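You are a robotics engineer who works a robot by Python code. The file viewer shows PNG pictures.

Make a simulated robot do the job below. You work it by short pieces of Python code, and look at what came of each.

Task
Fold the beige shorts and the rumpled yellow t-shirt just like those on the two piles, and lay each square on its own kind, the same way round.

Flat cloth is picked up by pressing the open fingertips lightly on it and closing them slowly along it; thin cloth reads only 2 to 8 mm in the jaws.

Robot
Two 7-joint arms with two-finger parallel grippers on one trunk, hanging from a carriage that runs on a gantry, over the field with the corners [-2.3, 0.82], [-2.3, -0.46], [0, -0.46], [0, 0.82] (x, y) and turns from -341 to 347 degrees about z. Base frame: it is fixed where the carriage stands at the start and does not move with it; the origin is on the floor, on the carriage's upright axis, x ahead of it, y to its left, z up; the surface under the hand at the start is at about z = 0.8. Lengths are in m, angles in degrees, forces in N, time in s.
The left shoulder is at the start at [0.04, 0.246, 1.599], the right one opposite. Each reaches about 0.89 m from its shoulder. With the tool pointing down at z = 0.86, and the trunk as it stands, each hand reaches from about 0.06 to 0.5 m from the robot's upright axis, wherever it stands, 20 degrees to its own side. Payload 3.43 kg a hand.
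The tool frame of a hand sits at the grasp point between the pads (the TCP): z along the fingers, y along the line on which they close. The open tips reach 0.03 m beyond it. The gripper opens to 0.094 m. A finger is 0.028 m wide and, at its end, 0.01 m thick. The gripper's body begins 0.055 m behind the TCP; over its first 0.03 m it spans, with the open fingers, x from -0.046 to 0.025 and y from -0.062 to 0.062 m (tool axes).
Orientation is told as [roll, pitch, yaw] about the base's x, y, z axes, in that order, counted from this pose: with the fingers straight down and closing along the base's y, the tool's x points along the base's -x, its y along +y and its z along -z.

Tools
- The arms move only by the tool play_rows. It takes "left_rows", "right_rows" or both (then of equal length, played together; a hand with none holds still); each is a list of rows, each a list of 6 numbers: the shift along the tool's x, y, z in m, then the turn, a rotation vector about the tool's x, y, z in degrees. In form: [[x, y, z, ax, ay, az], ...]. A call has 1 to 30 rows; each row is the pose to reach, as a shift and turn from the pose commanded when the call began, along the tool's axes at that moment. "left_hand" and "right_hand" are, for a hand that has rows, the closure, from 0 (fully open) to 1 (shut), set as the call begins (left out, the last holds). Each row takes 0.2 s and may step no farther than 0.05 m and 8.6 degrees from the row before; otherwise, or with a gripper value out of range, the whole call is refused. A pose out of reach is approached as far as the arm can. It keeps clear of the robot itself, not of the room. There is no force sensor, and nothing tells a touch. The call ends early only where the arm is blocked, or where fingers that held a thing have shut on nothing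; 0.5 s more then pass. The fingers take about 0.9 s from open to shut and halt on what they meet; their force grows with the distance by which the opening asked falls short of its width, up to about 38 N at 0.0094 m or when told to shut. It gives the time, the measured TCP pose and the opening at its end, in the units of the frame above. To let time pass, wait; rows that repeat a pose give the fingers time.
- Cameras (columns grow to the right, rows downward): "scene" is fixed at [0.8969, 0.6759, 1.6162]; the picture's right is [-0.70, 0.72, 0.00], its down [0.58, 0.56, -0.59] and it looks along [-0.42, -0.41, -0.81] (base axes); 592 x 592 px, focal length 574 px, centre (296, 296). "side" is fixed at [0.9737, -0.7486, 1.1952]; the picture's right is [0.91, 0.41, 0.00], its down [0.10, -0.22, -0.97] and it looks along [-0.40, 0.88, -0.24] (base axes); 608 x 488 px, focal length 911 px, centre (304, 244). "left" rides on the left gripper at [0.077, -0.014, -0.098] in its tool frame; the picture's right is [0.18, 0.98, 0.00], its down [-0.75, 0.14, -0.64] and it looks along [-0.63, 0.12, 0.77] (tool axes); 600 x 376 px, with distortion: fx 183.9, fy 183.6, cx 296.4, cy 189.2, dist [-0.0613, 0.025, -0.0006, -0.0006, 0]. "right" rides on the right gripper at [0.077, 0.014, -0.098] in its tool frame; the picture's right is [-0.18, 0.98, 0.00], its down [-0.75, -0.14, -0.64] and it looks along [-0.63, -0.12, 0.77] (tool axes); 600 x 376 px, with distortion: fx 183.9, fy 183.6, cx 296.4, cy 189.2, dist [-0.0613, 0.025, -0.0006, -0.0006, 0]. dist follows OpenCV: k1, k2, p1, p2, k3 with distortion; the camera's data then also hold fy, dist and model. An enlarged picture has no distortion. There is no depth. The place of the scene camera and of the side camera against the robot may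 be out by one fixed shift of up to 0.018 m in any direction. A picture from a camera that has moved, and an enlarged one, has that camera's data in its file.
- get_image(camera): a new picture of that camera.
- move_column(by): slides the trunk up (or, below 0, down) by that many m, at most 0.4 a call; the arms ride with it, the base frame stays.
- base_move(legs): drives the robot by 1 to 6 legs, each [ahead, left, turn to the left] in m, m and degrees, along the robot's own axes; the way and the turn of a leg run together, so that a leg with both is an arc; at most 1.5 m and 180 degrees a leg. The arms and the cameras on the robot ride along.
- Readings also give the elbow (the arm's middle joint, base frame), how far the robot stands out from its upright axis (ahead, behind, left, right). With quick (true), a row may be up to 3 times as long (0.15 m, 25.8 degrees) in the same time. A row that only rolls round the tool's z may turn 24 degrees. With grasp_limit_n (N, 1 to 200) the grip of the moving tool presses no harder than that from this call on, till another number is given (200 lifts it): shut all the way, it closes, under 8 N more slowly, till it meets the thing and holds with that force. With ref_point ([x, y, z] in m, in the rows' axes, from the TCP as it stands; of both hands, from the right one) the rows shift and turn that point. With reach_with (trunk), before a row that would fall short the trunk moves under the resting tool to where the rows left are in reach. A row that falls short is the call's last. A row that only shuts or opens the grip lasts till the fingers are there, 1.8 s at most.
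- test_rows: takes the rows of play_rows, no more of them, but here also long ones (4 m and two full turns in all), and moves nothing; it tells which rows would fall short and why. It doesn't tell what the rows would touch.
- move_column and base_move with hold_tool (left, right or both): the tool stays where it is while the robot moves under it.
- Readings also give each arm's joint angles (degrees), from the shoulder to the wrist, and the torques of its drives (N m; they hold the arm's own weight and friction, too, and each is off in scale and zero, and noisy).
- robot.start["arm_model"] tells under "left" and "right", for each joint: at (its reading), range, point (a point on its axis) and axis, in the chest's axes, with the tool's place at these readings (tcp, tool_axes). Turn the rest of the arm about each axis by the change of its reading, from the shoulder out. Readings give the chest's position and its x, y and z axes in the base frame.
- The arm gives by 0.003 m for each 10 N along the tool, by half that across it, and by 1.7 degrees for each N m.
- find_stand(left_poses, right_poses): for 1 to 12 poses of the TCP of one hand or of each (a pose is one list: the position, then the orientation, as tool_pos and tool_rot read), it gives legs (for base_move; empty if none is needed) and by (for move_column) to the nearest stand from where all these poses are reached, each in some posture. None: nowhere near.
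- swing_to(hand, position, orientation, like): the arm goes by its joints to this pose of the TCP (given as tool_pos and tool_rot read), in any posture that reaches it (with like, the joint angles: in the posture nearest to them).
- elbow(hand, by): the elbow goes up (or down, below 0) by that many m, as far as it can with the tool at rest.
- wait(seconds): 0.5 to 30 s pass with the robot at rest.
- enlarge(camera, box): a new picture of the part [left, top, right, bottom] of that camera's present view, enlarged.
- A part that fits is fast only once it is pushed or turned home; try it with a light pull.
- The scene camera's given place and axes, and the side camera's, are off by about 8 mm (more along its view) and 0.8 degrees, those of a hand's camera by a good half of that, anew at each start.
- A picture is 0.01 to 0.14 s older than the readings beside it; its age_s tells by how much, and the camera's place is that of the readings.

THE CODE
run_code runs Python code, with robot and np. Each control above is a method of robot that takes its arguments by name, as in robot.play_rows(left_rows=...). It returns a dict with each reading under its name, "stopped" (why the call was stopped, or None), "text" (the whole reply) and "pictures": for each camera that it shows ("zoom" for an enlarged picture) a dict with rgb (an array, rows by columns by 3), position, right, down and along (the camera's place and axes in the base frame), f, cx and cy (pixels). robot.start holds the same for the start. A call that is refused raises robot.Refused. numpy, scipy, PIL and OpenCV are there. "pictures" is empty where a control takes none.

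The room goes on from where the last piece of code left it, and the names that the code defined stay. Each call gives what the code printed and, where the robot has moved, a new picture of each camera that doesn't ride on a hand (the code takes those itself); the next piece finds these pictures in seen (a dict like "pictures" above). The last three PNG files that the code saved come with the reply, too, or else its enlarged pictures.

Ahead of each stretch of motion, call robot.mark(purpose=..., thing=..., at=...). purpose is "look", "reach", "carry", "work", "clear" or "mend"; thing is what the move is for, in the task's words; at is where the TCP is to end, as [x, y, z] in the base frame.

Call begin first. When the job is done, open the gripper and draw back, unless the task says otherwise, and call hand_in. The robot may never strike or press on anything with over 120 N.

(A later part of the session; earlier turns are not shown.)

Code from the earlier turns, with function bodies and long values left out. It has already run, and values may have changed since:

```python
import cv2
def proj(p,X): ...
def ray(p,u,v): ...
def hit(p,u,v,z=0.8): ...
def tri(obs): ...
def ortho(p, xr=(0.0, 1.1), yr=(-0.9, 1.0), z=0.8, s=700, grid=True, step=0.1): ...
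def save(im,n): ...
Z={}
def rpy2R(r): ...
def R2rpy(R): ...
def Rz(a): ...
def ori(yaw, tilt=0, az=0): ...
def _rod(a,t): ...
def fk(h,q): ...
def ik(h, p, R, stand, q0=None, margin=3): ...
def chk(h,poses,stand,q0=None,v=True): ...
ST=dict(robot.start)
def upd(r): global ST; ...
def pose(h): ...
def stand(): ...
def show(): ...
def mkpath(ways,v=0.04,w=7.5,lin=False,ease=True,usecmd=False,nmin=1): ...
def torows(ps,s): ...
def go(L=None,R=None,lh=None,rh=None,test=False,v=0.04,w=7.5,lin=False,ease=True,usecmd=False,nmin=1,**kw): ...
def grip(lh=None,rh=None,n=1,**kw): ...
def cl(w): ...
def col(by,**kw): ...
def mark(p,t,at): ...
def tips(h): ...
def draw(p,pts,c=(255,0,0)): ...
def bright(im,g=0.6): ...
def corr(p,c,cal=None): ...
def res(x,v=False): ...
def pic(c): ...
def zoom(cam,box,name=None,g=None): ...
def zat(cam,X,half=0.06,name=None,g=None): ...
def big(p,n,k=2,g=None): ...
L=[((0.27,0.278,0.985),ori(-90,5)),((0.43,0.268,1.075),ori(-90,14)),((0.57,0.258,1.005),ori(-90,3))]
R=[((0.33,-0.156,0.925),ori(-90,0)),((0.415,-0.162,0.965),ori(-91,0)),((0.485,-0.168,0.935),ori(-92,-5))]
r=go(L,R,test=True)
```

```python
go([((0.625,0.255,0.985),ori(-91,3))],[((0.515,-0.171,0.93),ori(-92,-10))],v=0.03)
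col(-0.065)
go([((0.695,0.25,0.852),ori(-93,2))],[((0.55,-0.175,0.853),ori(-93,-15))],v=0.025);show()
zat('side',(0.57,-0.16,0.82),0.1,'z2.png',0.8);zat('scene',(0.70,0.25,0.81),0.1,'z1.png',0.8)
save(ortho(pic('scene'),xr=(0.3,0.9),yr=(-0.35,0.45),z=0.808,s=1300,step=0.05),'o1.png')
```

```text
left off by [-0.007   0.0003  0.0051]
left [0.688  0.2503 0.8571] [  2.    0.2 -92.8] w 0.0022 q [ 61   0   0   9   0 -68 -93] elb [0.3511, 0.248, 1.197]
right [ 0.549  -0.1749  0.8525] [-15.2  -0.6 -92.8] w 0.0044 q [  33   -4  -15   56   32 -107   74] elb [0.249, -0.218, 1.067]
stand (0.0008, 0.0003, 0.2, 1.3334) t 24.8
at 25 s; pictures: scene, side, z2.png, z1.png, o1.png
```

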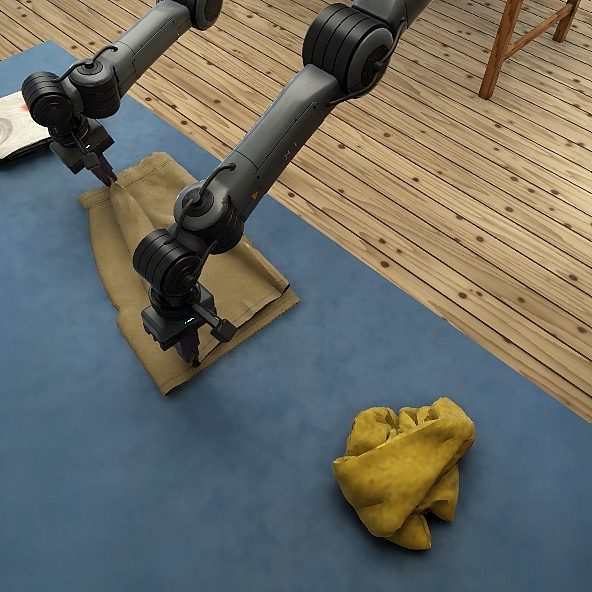

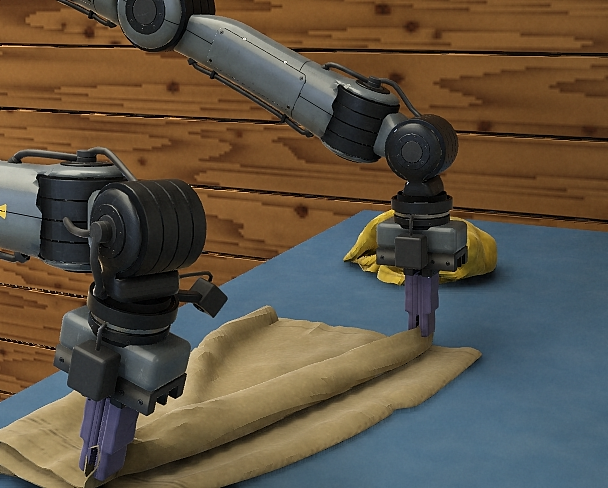

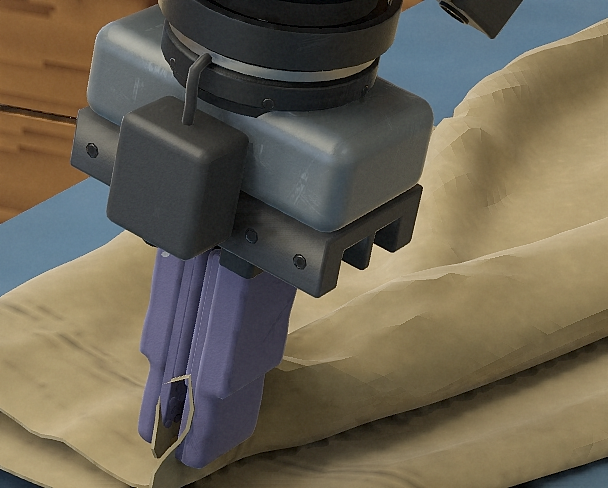

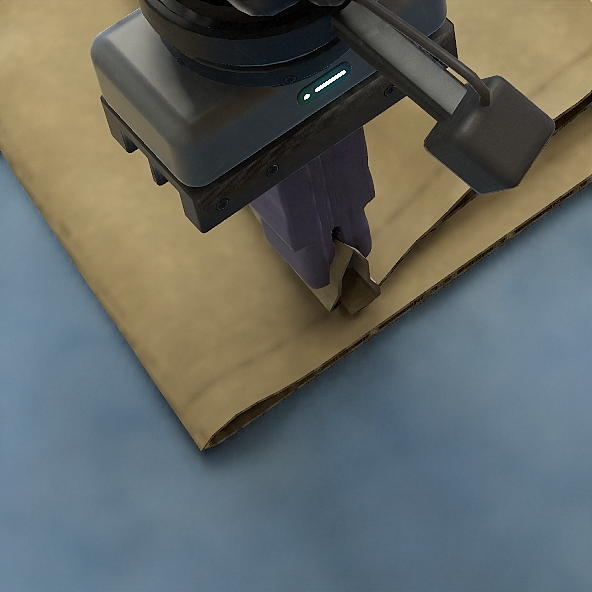

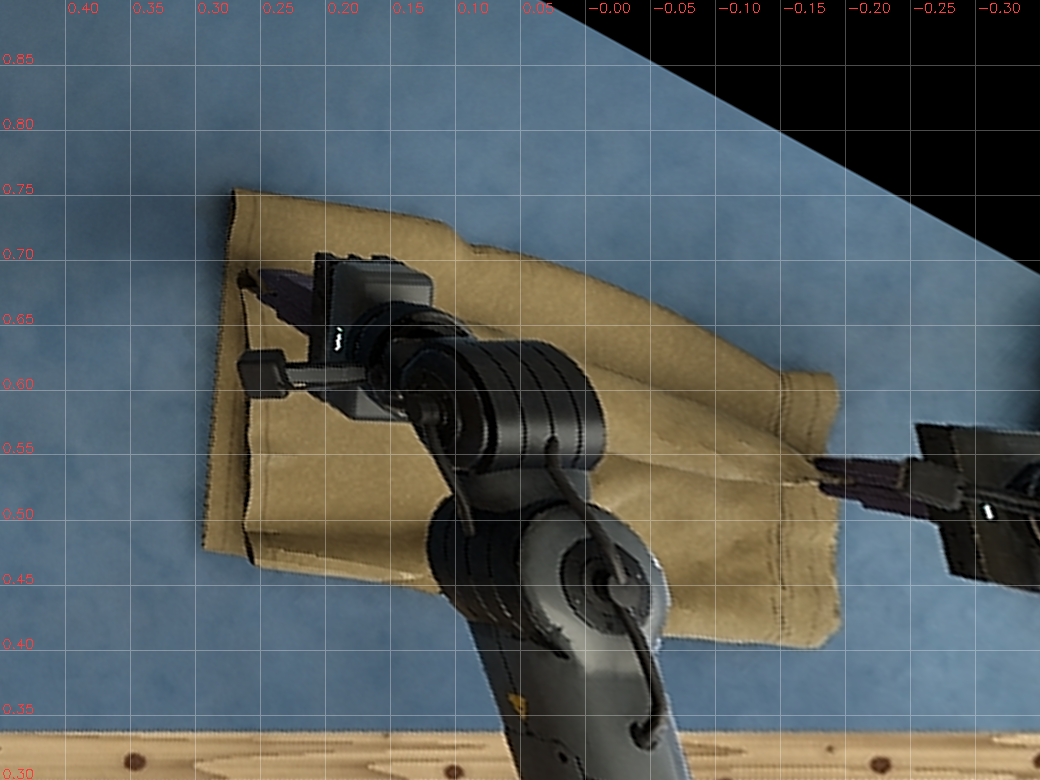

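```python
zat('scene',(0.50,0.26,0.81),0.08,'z1.png',0.8);zat('side',(0.50,0.2,0.82),0.13,'z2.png',0.8)
big(pic('left'),'l.png',g=0.8)
```

```text
at 25 s; pictures: z1.png, z2.png, l.png
```

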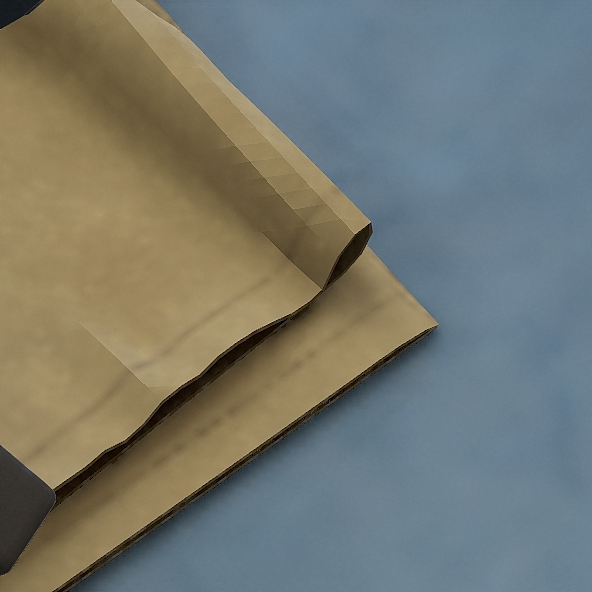

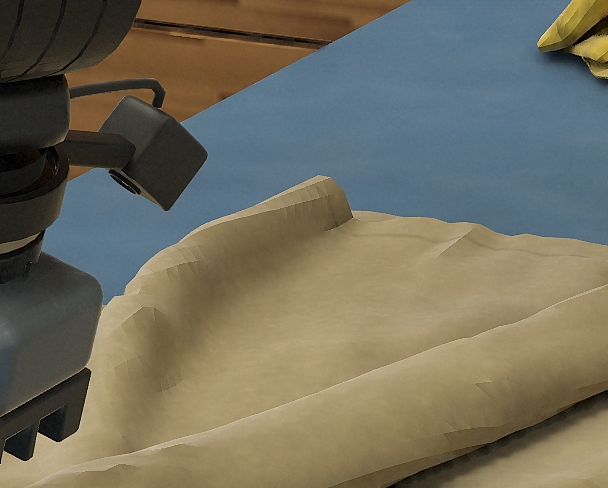

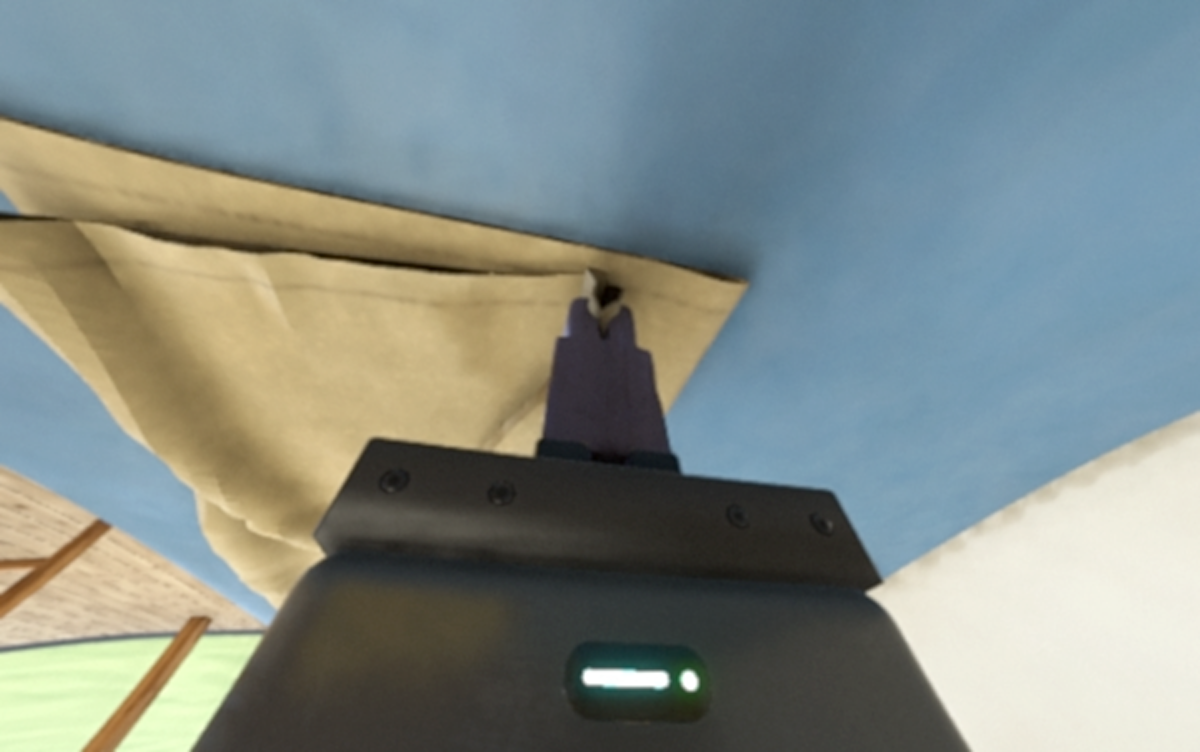

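```python
go([((0.718,0.257,0.848),ori(-93,13))],[((0.568,-0.177,0.85),ori(-93,-15))],v=0.015);show()
save(ortho(pic('scene'),xr=(0.3,0.9),yr=(-0.35,0.45),z=0.808,s=1300,step=0.05),'o1.png')
```

```text
left [0.7171 0.2566 0.8482] [ 12.9   0.4 -93.2] w 0.0022 q [ 60   1   1  10   0 -56 -94] elb [0.348, 0.252, 1.19]
right [ 0.568  -0.1758  0.8495] [-14.9  -0.8 -92.8] w 0.0044 q [  37   -5  -12   49   30 -103   75] elb [0.268, -0.21, 1.085]
stand (0.0008, 0.0003, 0.2, 1.3338) t 26.3
at 26 s; pictures: scene, side, o1.png
```

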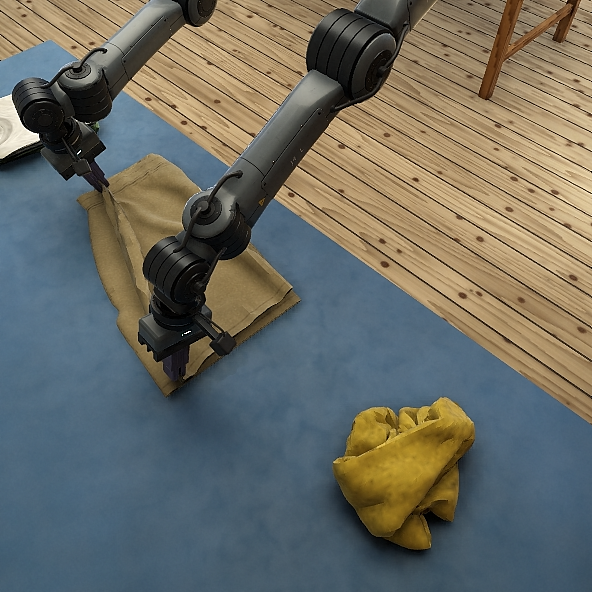

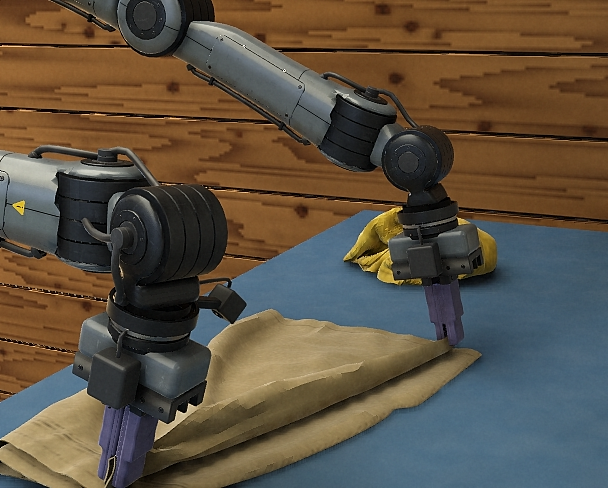

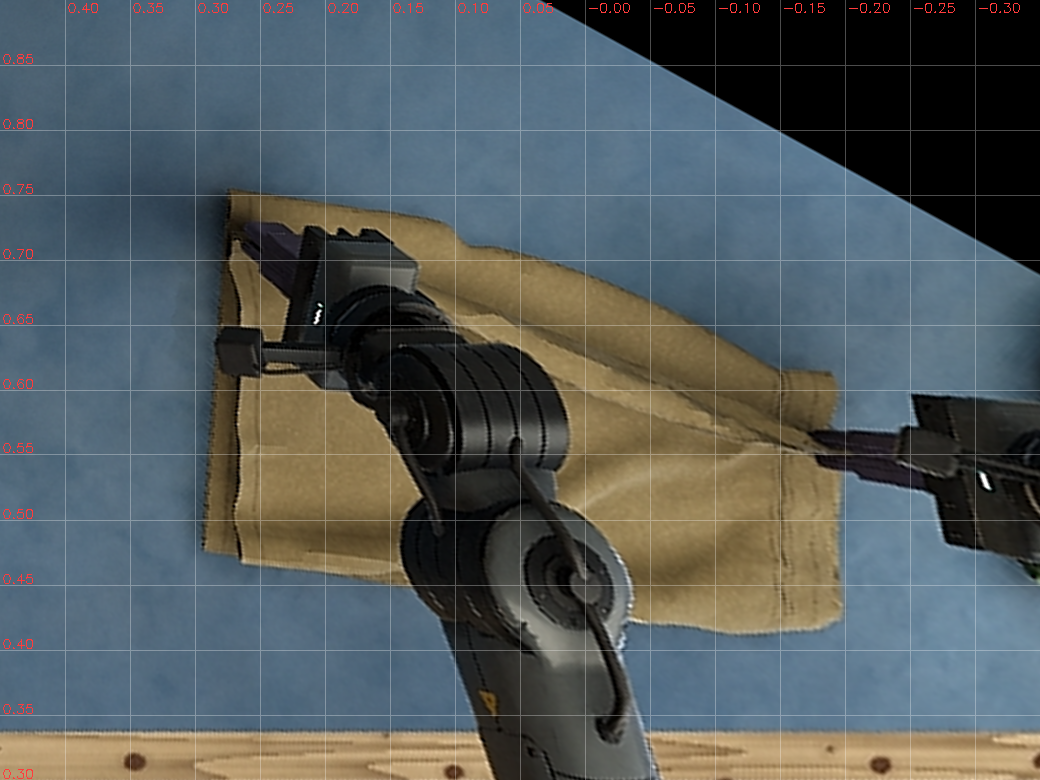

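```python
mark('clear','beige shorts',(0.60,-0.19,0.96))
go([((0.735,0.257,0.852),ori(-93,20))],[((0.588,-0.177,0.852),ori(-93,-10))],lh=cl(0.04),rh=cl(0.04),nmin=4)
go([((0.765,0.257,0.858),ori(-93,30)),((0.775,0.26,0.90),ori(-93,30)),((0.66,0.30,0.99),ori(-75,15))],[((0.632,-0.18,0.852),ori(-93,0)),((0.645,-0.19,0.89),ori(-90,0)),((0.62,-0.22,0.97),ori(-55,5))],v=0.03);show()
save(ortho(pic('scene'),xr=(0.3,0.9),yr=(-0.35,0.45),z=0.808,s=1300,step=0.05),'o1.png')
big(pic('left'),'l.png',g=0.8)
```

```text
left [0.6584 0.3    0.9899] [ 14.9  -4.2 -75.6] w 0.0403 q [ 35   2   5  75   4 -95 -85] elb [0.261, 0.261, 1.076]
right [ 0.6197 -0.2207  0.9701] [  3.9  -2.9 -55. ] w 0.0403 q [  34    0   -7   75   14 -105   47] elb [0.255, -0.243, 1.07]
stand (0.0008, 0.0003, 0.2, 1.3339) t 30.2
at 30 s; pictures: scene, side, o1.png, l.png
```

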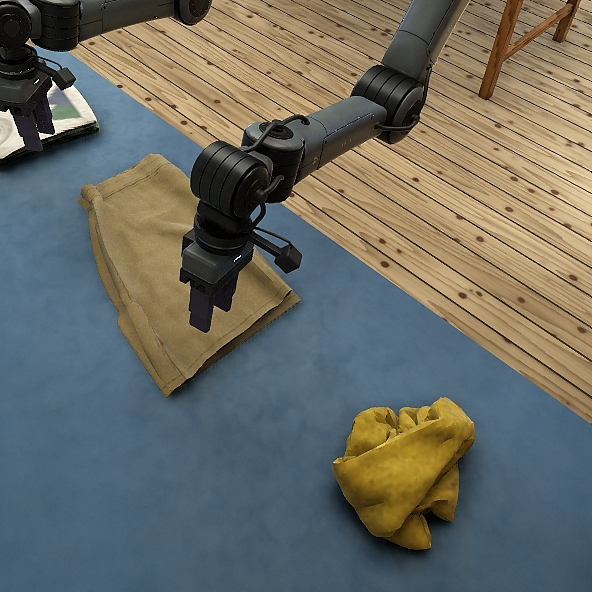

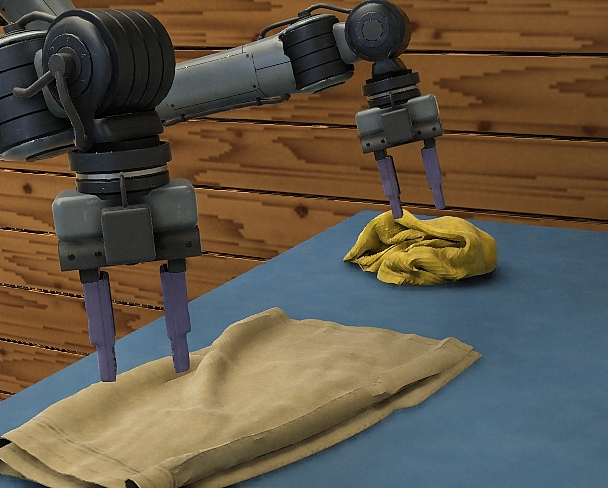

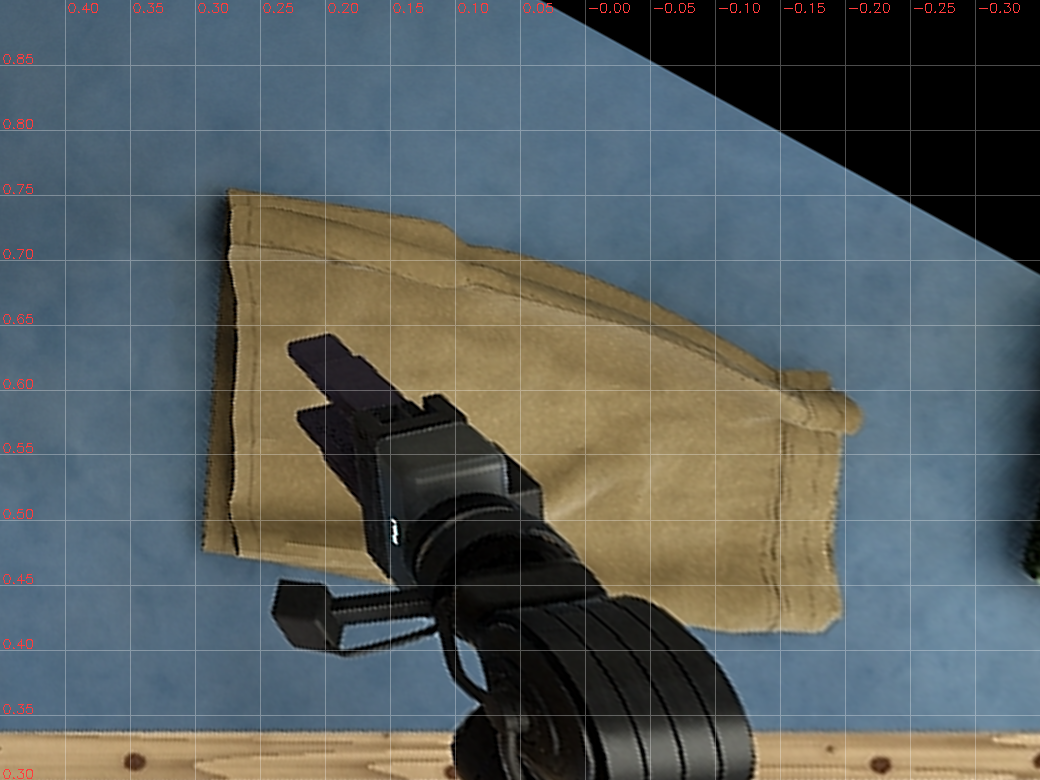

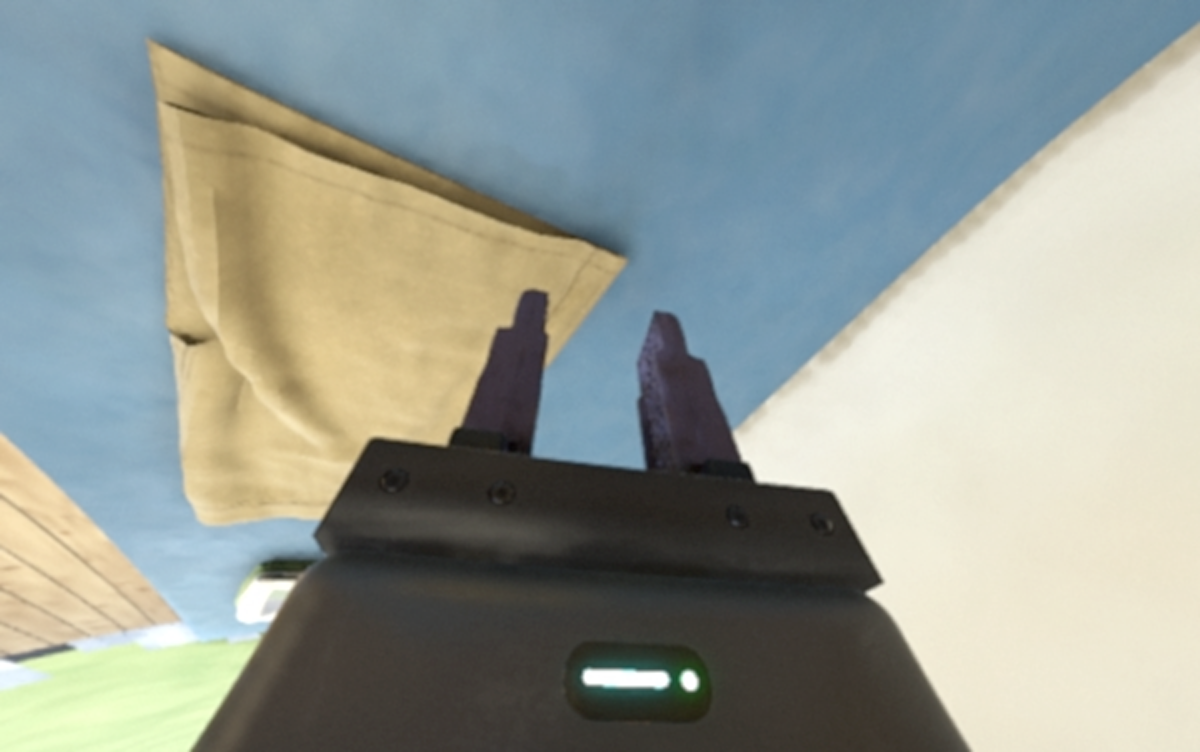

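```python
zat('scene',(0.72,0.24,0.81),0.06,'z1.png',0.8);zat('side',(0.63,-0.08,0.81),0.1,'z2.png',0.8)
zat('scene',(0.63,-0.08,0.81),0.13,'z3.png',0.8)
```

```text
at 30 s; pictures: z1.png, z2.png, z3.png
```

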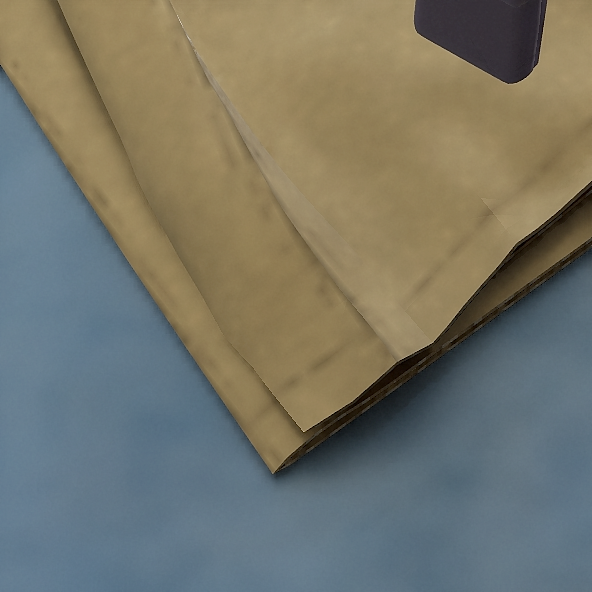

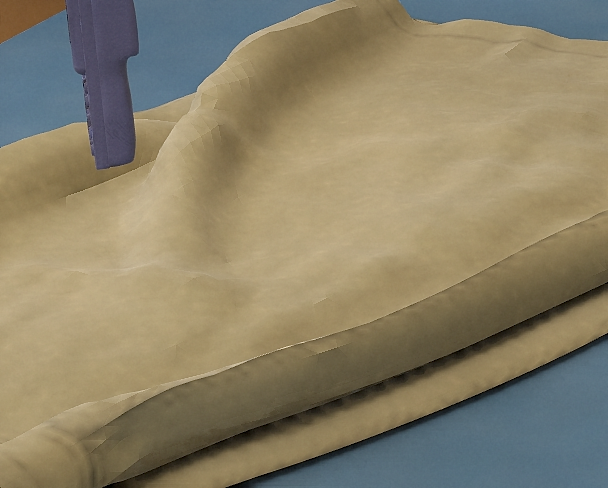

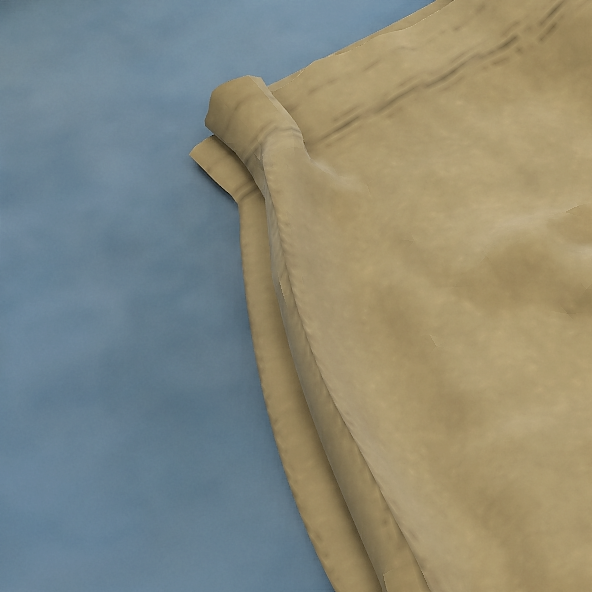

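```python
def leg(x,y,a,frm=None):
    x0,y0,a0=(stand()[:3] if frm is None else frm);d=(Rz(-a0)@np.array([x-x0,y-y0,0]))[:2];t=np.radians(a-a0)
    if abs(t)>1e-4: d=np.linalg.solve(np.array([[np.sin(t),-(1-np.cos(t))],[1-np.cos(t),np.sin(t)]])/t,d)
    return [float(d[0]),float(d[1]),float(a-a0)]
def drive(*stands,**kw):
    f=stand()[:3];legs=[]
    for s in stands: legs.append(leg(*s,frm=f));f=s
    r=upd(robot.base_move(legs=legs,**kw));print('stand',stand());return r
for st in [(0,-0.42,40,1.334),(0,-0.45,45,1.334),(0,-0.40,35,1.334)]:
    print(st)
    chk('left',[((0.445,-0.17,0.835),ori(-3,7,90)),((0.445,-0.17,0.93),ori(-3,7,90))],st)
    chk('right',[((0.585,-0.175,0.835),ori(177,7,90)),((0.585,-0.175,0.93),ori(177,7,90))],st,[34,0,-7,75,14,-100,-120])
Zb=corr(Z['b'],'left')
for n,u in dict(nl=(333,152),nr=(32,90),fl=(400,252),wr=(243,230),hem1=(130,187),hem2=(103,174)).items(): print(n,hit(Zb,*u,z=0.825),hit(Zb,*u,z=0.818))
```

```text
(0, -0.42, 40, 1.334)
left [ 0.445 -0.17   0.835] q [ 29 -18 -40  54   4 -88  -4] err 0.000 0.0 elbow [ 0.09 -0.19  1.07]
left [ 0.445 -0.17   0.93 ] q [  30  -17  -40   69    4 -103   -5] err 0.000 0.0 elbow [ 0.09 -0.18  1.07]
right [ 0.585 -0.175  0.835] q [  29   -5    1   62    0  -86 -136] err 0.000 0.0 elbow [ 0.31 -0.44  1.05]
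right [ 0.585 -0.175  0.93 ] q [  30   -6    1   75    0 -100 -135] err 0.000 0.0 elbow [ 0.32 -0.43  1.06]
(0, -0.45, 45, 1.334)
left [ 0.445 -0.17   0.835] q [ 36 -20 -39  44 -15 -83   9] err 0.000 0.0 elbow [ 0.09 -0.2   1.1 ]
left [ 0.445 -0.17   0.93 ] q [  33  -20  -37   62   -7 -100    0] err 0.000 0.0 elbow [ 0.08 -0.21  1.09]
right [ 0.585 -0.175  0.835] q [  29   -4    4   62    1  -86 -135] err 0.000 0.0 elbow [ 0.32 -0.45  1.05]
right [ 0.585 -0.175  0.93 ] q [  30   -4    3   75    1 -100 -134] err 0.000 0.0 elbow [ 0.33 -0.44  1.06]
(0, -0.4, 35, 1.334)
left [ 0.445 -0.17   0.835] q [ 26 -14 -40  61   4 -91  -1] err 0.000 0.0 elbow [ 0.09 -0.16  1.05]
left [ 0.445 -0.17   0.93 ] q [  28  -13  -39   75    4 -105   -1] err 0.000 0.0 elbow [ 0.09 -0.16  1.06]
right [ 0.585 -0.175  0.835] q [  30   -7   -1   59   -1  -85 -136] err 0.000 0.0 elbow [ 0.31 -0.43  1.06]
right [ 0.585 -0.175  0.93 ] q [  31   -8   -2   73   -1 -100 -136] err 0.000 0.0 elbow [ 0.31 -0.43  1.06]
nl [ 0.7994 -0.3632  0.825 ] [ 0.8103 -0.3745  0.818 ]
nr [ 0.7428 -0.6181  0.825 ] [ 0.7527 -0.6339  0.818 ]
fl [ 1.0402 -0.3989  0.825 ] [ 1.0554 -0.4108  0.818 ]
wr [ 1.0143 -0.586   0.825 ] [ 1.029  -0.6013  0.818 ]
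hem1 [ 0.9252 -0.6584  0.825 ] [ 0.9383 -0.675   0.818 ]
hem2 [ 0.8997 -0.6691  0.825 ] [ 0.9124 -0.6858  0.818 ]
at 30 s; pictures: none, as the robot has not moved
```

```python
mark('reach','beige shorts',(0.585,-0.18,0.84))
drive((-0.002,-0.40,35));show()
L=[((0.39,0.03,0.96),ori(-20,10,40)),((0.435,-0.18,0.915),ori(-3,9,60))]
R=[((0.62,-0.22,0.95),ori(80,3,45)),((0.59,-0.185,0.915),ori(177,7,110))]
r=go(L,R,test=True,w=8.3)
if 'every row' in r['text']:
    go(L,R,lh=cl(0.075),rh=cl(0.075),w=8.3);show()
    Pl=pic('left');Pr=pic('right')
    save(np.hstack([ortho(p,xr=(0.36,0.66),yr=(-0.28,-0.06),z=0.812,s=2400,step=0.02) for p in (Pl,Pr)]),'o1.png')
    big(Pl,'l.png',g=0.8);big(Pr,'r.png',g=0.8)
```

```text
stand (-0.0035, -0.4072, 34.6, 1.3339)
left [0.3687 0.2149 0.9896] [ 14.8  -4.1 -40.5] w 0.0403 q [ 35   2   5  75   4 -95 -84] elb [0.064, -0.042, 1.076]
right [ 0.6326 -0.235   0.97  ] [  3.9  -2.9 -20.4] w 0.0403 q [  34    0   -7   75   14 -105   48] elb [0.346, -0.461, 1.071]
stand (-0.0035, -0.4072, 34.6, 1.3339) t 33.0
25 rows; left hand would fall short: row 24, 25 (row 24: the arm would meet the other arm; short by 0.019 m and 1.0 degrees; another posture of the arm reaches the last pose; with reach_with the robot looks for a place from which the rows are in reach)
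right hand would fall short: row 12, 13, 14, 15, 16, 17, 18, 19, 20, 21, 22, 23 (row 12: the arm would meet the robot's body; short by 0.003 m and 8.0 degrees; another posture of the arm reaches the last pose; with reach_with the robot looks for a place from which the rows are in reach)
at 33 s; pictures: scene, side
```

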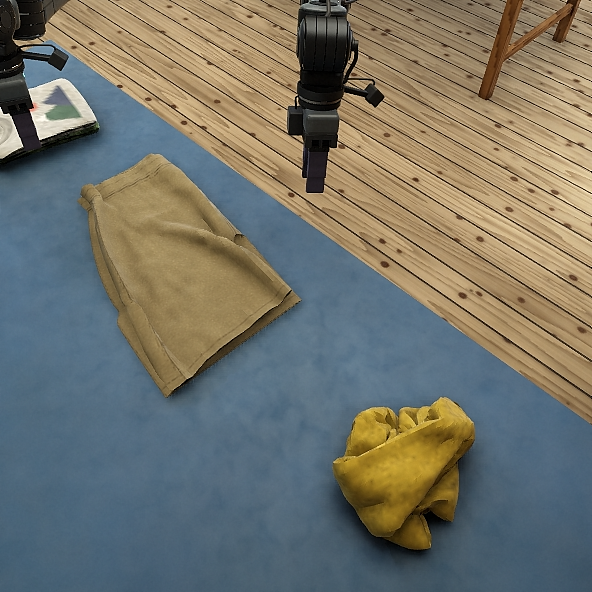

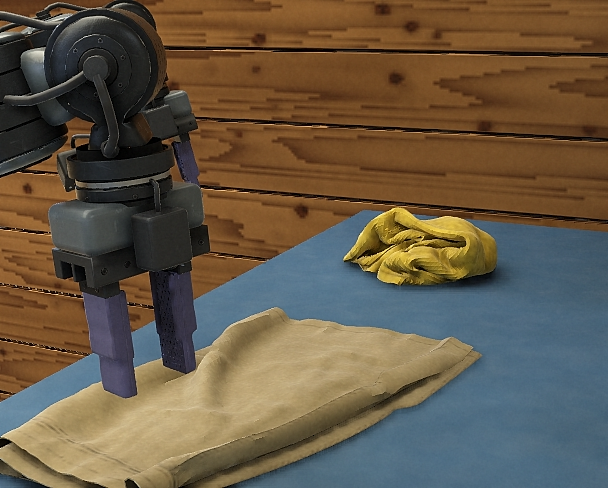

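```python
def ori2(yaw,fx=0,fy=0):
    # fingers lean fx degrees toward +x and fy toward +y
    return ori(yaw,np.hypot(fx,fy),np.degrees(np.arctan2(fy,fx)))
for lx,rx in [(10,0),(12,-5),(15,-8)]:
    L=[((0.37,0.05,0.96),ori2(-25,12,5)),((0.40,-0.10,0.93),ori2(-10,12,7)),((0.43,-0.18,0.915),ori2(-3,lx,7))]
    R=[((0.65,-0.21,0.95),ori(45,20,40)),((0.63,-0.19,0.93),ori(110,15,50)),((0.59,-0.185,0.915),ori2(177,rx,7))]
    r=go(L,R,test=True,w=8.3)
```

```text
25 rows; left hand would fall short: row 24 (row 24: the arm would meet the other arm; short by 0.008 m and 1.0 degrees; another posture of the arm reaches the last pose; with reach_with the robot looks for a place from which the rows are in reach)
25 rows; every row is in reach
26 rows; every row is in reach
at 33 s; pictures: scene, side
```

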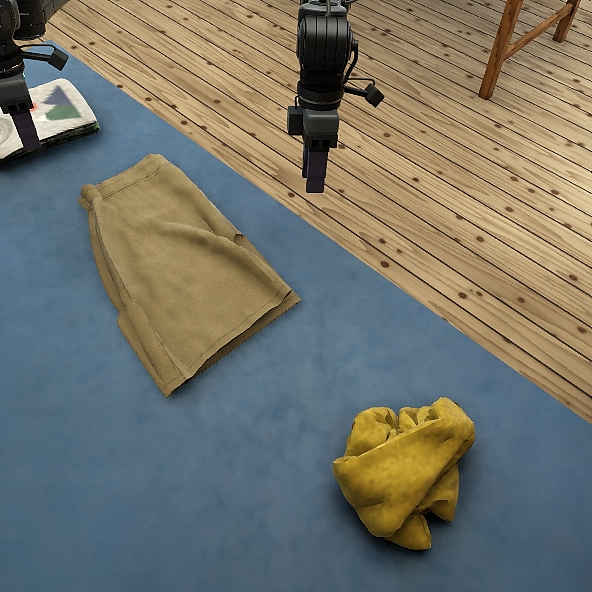

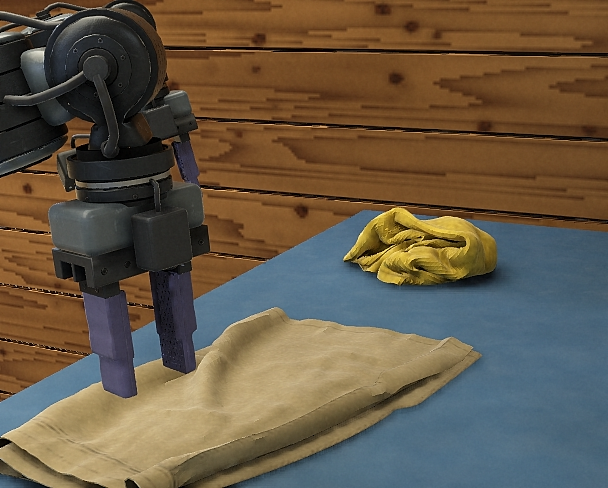

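```python
lx,rx=12,-5
L=[((0.37,0.05,0.96),ori2(-25,12,5)),((0.40,-0.10,0.93),ori2(-10,12,7)),((0.43,-0.18,0.915),ori2(-3,lx,7))]
R=[((0.65,-0.21,0.95),ori(45,20,40)),((0.63,-0.19,0.93),ori(110,15,50)),((0.59,-0.185,0.915),ori2(177,rx,7))]
go(L,R,lh=cl(0.075),rh=cl(0.075),w=8.3);show()
Pl=pic('left');Pr=pic('right')
zl=zat('left',(0.5,-0.18,0.81),0.2);zr=zat('right',(0.55,-0.18,0.81),0.2)
save(np.hstack([ortho(p,xr=(0.36,0.66),yr=(-0.28,-0.06),z=0.812,s=2400,step=0.02) for p in (zl,zr)]),'o1.png')
save(bright(np.vstack([zl['rgb'],zr['rgb']]),0.8),'l.png');zoom('side',[0,360,200,488],'z1.png',0.8);
```

```text
left [ 0.4301 -0.1801  0.9149] [  7.9 -11.6  -3.9] w 0.0755 q [ 22  -7 -49  85  29 -95 -18] elb [0.046, -0.149, 1.033]
right [ 0.5899 -0.1843  0.9154] [ -6.8  -5.2 177.6] w 0.0755 q [ 44  -5  14  48 -71 -95 -79] elb [0.369, -0.421, 1.113]
stand (-0.0034, -0.4076, 34.7, 1.3335) t 38.4
at 38 s; pictures: scene, side, o1.png, l.png, z1.png
```

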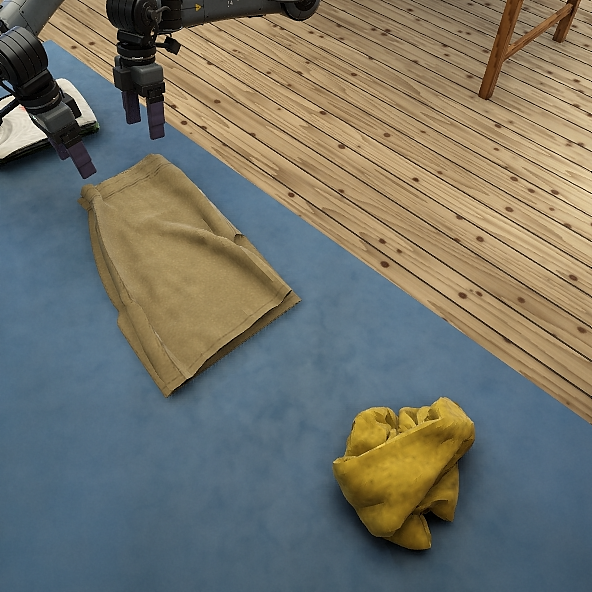

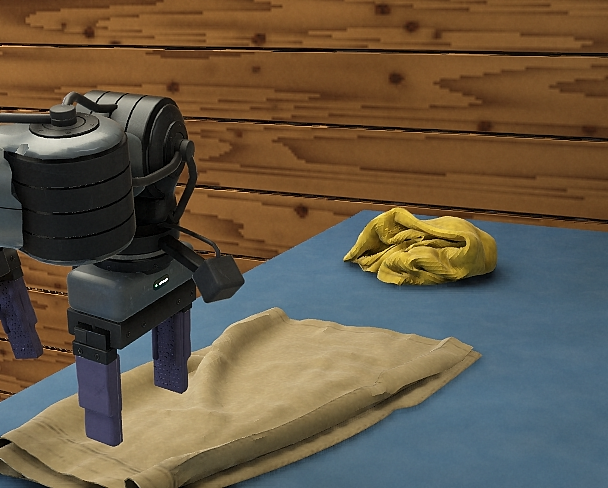

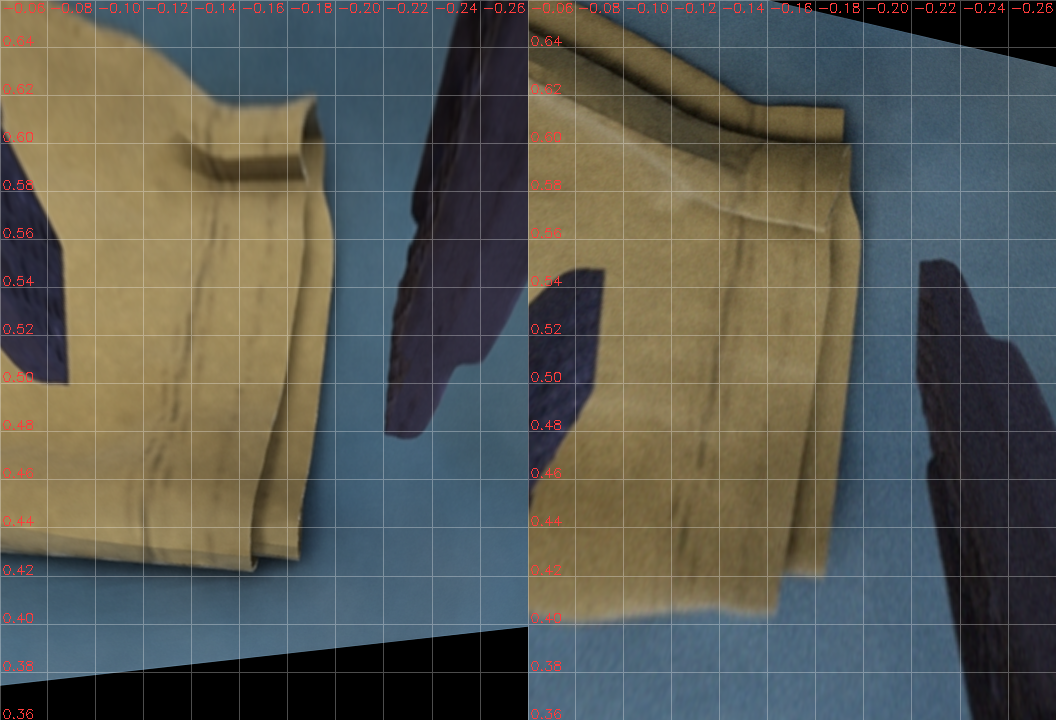

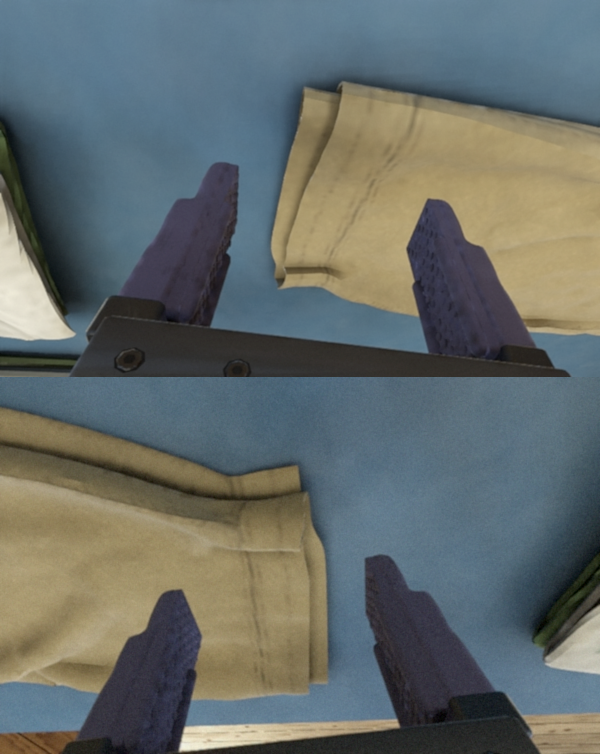

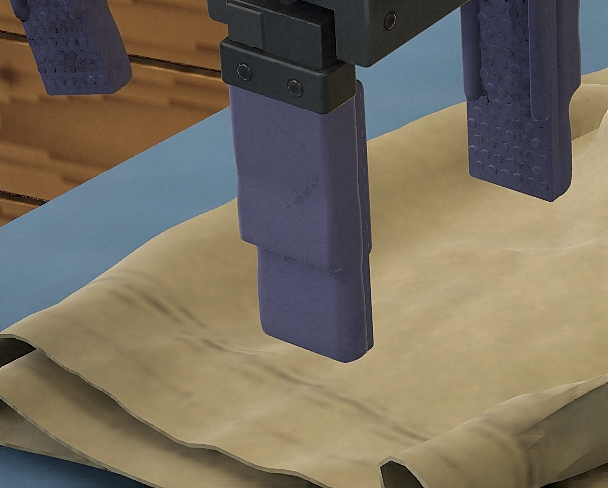

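```python
big(Pl,'l.png',g=0.8)
a=zat('left',(0.95,-0.48,0.825),0.18,'z1.png',0.8)
save(np.hstack([ortho(p,xr=(0.7,1.1),yr=(-0.72,-0.3),z=0.825,s=1500,grid=False) for p in (Zb,corr(Z['e'],'left'))]),'o1.png')
```

```text
at 38 s; pictures: l.png, z1.png, o1.png
```

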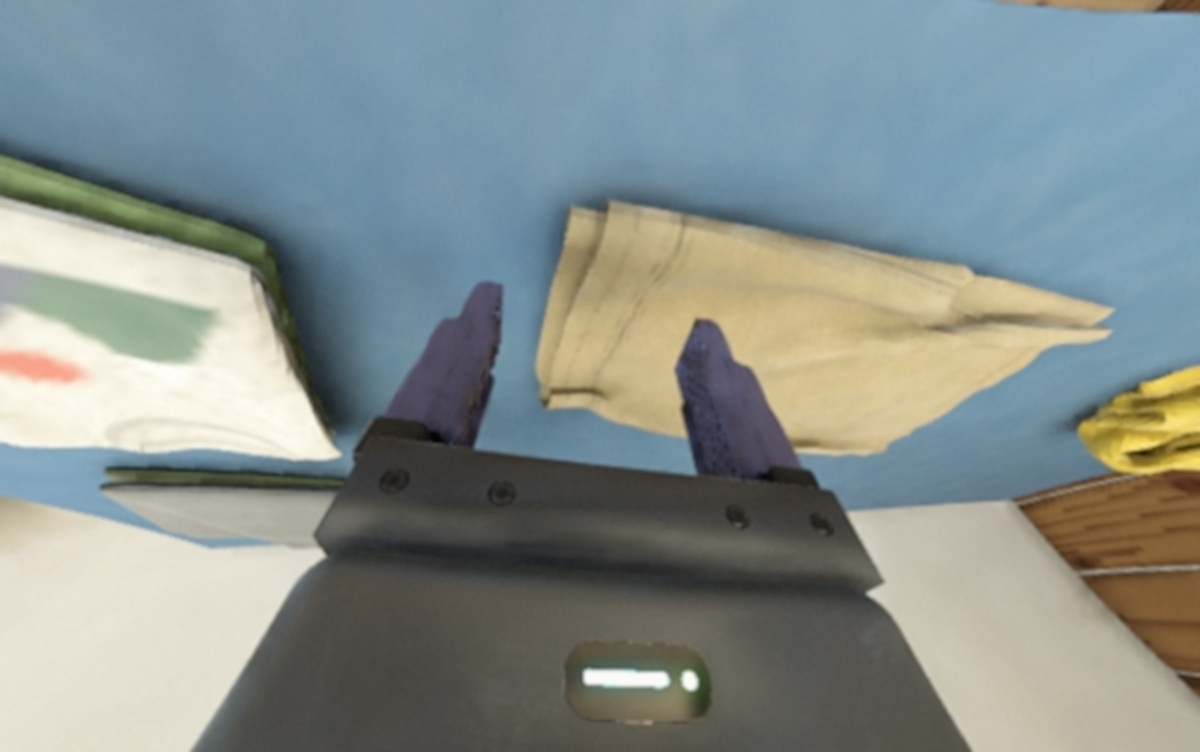

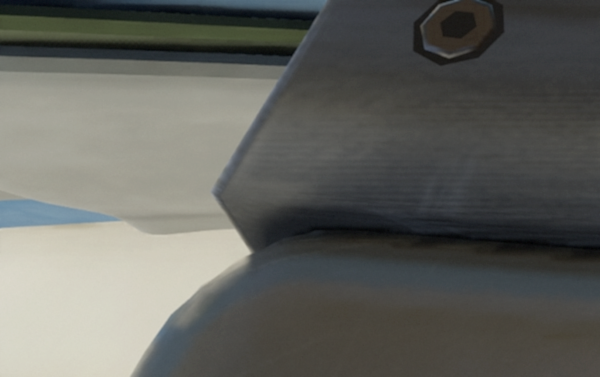

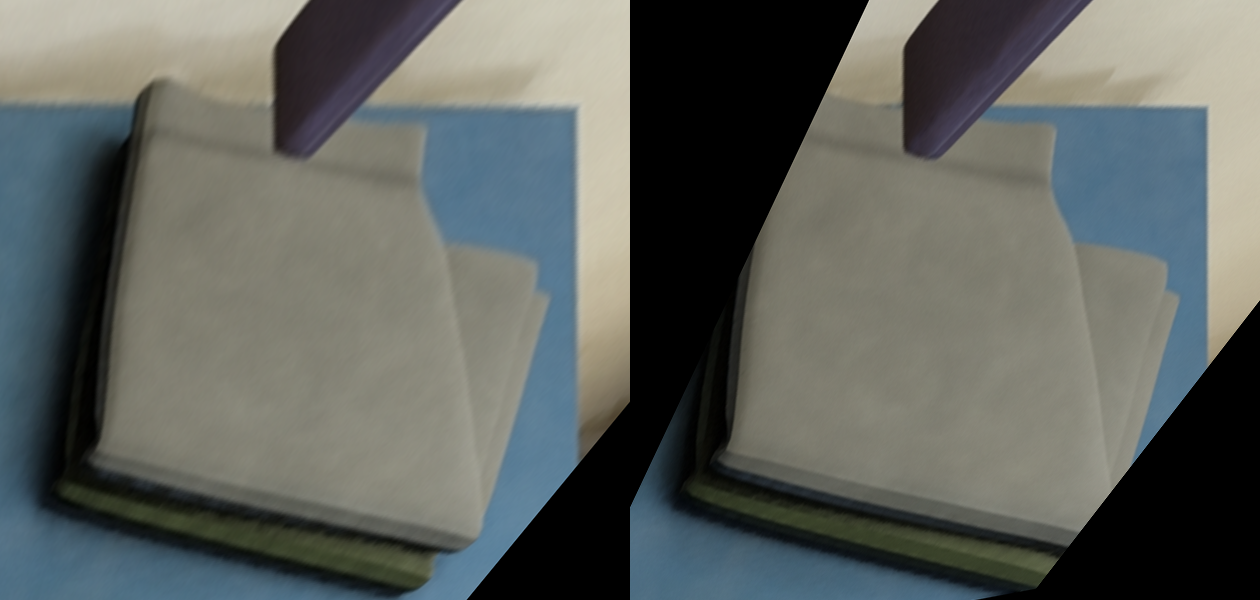

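```python
R=[((0.70,-0.30,1.0),ori2(177,30,-3)),((0.87,-0.47,1.03),ori2(175,60,-5))]
r=go(None,R,test=True,w=8.3)
if 'every row' in r['text']:
    mark('look','shorts pile',(0.87,-0.47,1.03))
    go(None,R,w=8.3);show()
    Pr=pic('right');big(Pr,'r.png',g=0.8)
    Z['pileS']=zat('right',(0.92,-0.51,0.825),0.3,'z1.png',0.8)
    Z['pileW']=zat('right',(1.0,-0.47,0.825),0.13,'z2.png',0.8)
```

```text
12 rows; every row is in reach
left [ 0.4301 -0.18    0.915 ] [  8.  -11.6  -4. ] w 0.0755 q [ 22  -7 -49  85  29 -95 -18] elb [0.046, -0.149, 1.033]
right [ 0.8685 -0.4701  1.0281] [ -0.6  60.1 174.2] w 0.0755 q [ 47  55 -55  76 -13 -54 -85] elb [0.459, -0.708, 1.201]
stand (-0.0034, -0.4076, 34.7, 1.3339) t 42.0
at 42 s; pictures: scene, side, r.png, z1.png, z2.png
```

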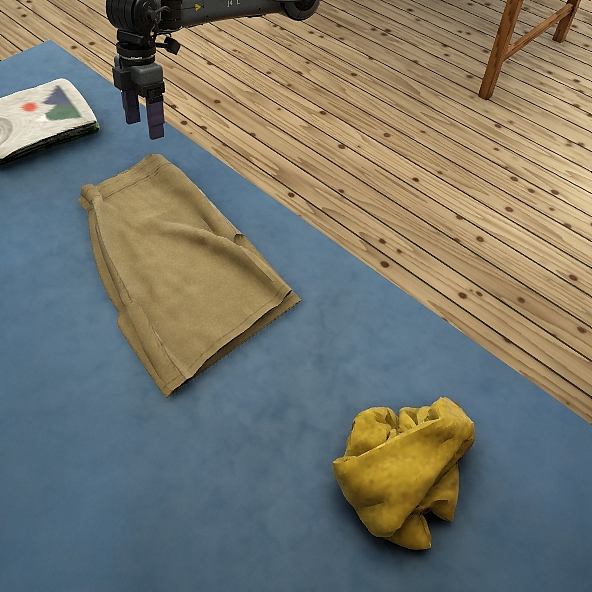

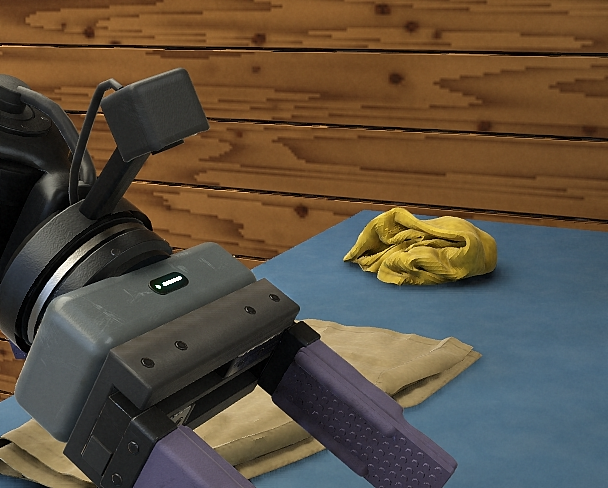

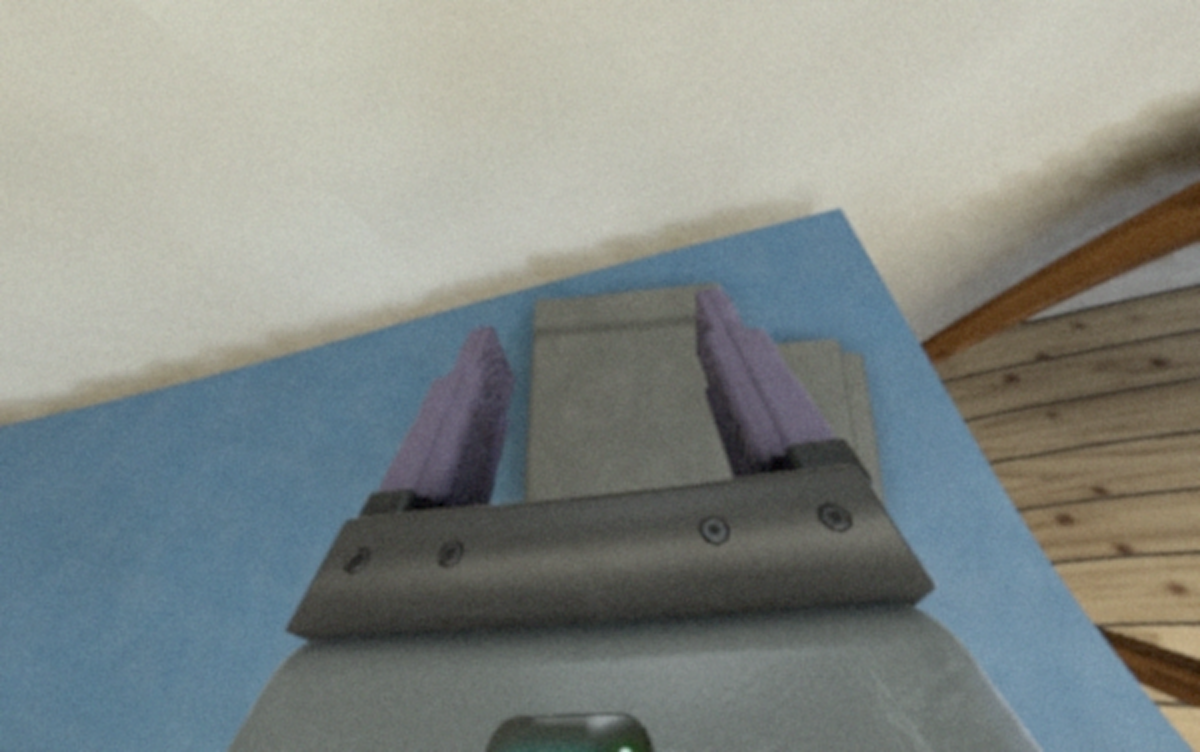

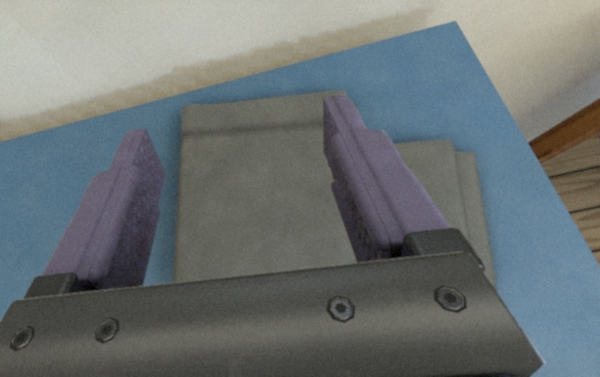

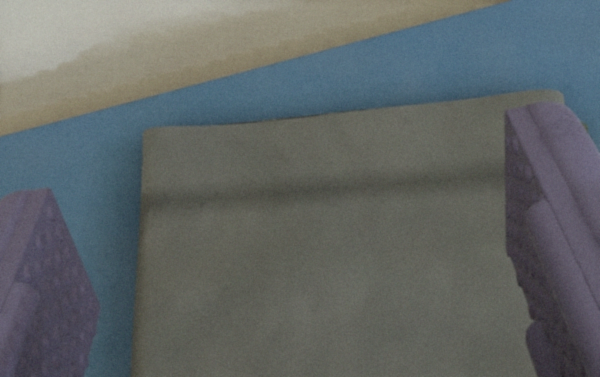

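```python
def contrast(im,lo,hi): return (np.clip((im.astype(float)-lo)/(hi-lo),0,1)*255).astype(np.uint8)
a=ortho(Z['pileS'],xr=(0.7,1.1),yr=(-0.75,-0.3),z=0.825,s=1500,step=0.05)
b=contrast(ortho(Z['pileW'],xr=(0.92,1.08),yr=(-0.62,-0.36),z=0.825,s=3750,grid=False),50,150)
save(np.hstack([a,b[:a.shape[0]]]),'o1.png')
z=zat('right',(1.03,-0.42,0.825),0.05);save(contrast(cv2.GaussianBlur(z['rgb'],(0,0),1.2),50,140),'z1.png')
print(tri([(Z['pileW'],144,129),(Zb,400,252)]),tri([(Z['pileS'],452,141),(Zb,130,187)]),tri([(Z['pileS'],473,153),(Zb,103,174)]))
```

```text
(array([ 1.0517, -0.4052,  0.8221]), [array([4.2, 4.2]), array([0.7, 1.7])]) (array([ 0.933 , -0.6689,  0.8208]), [array([-0.4, -0.2]), array([-0.5, -0.1])]) (array([ 0.9154, -0.6861,  0.8168]), [array([2.5, 1. ]), array([2.9, 0.6])])
at 42 s; pictures: o1.png, z1.png
```

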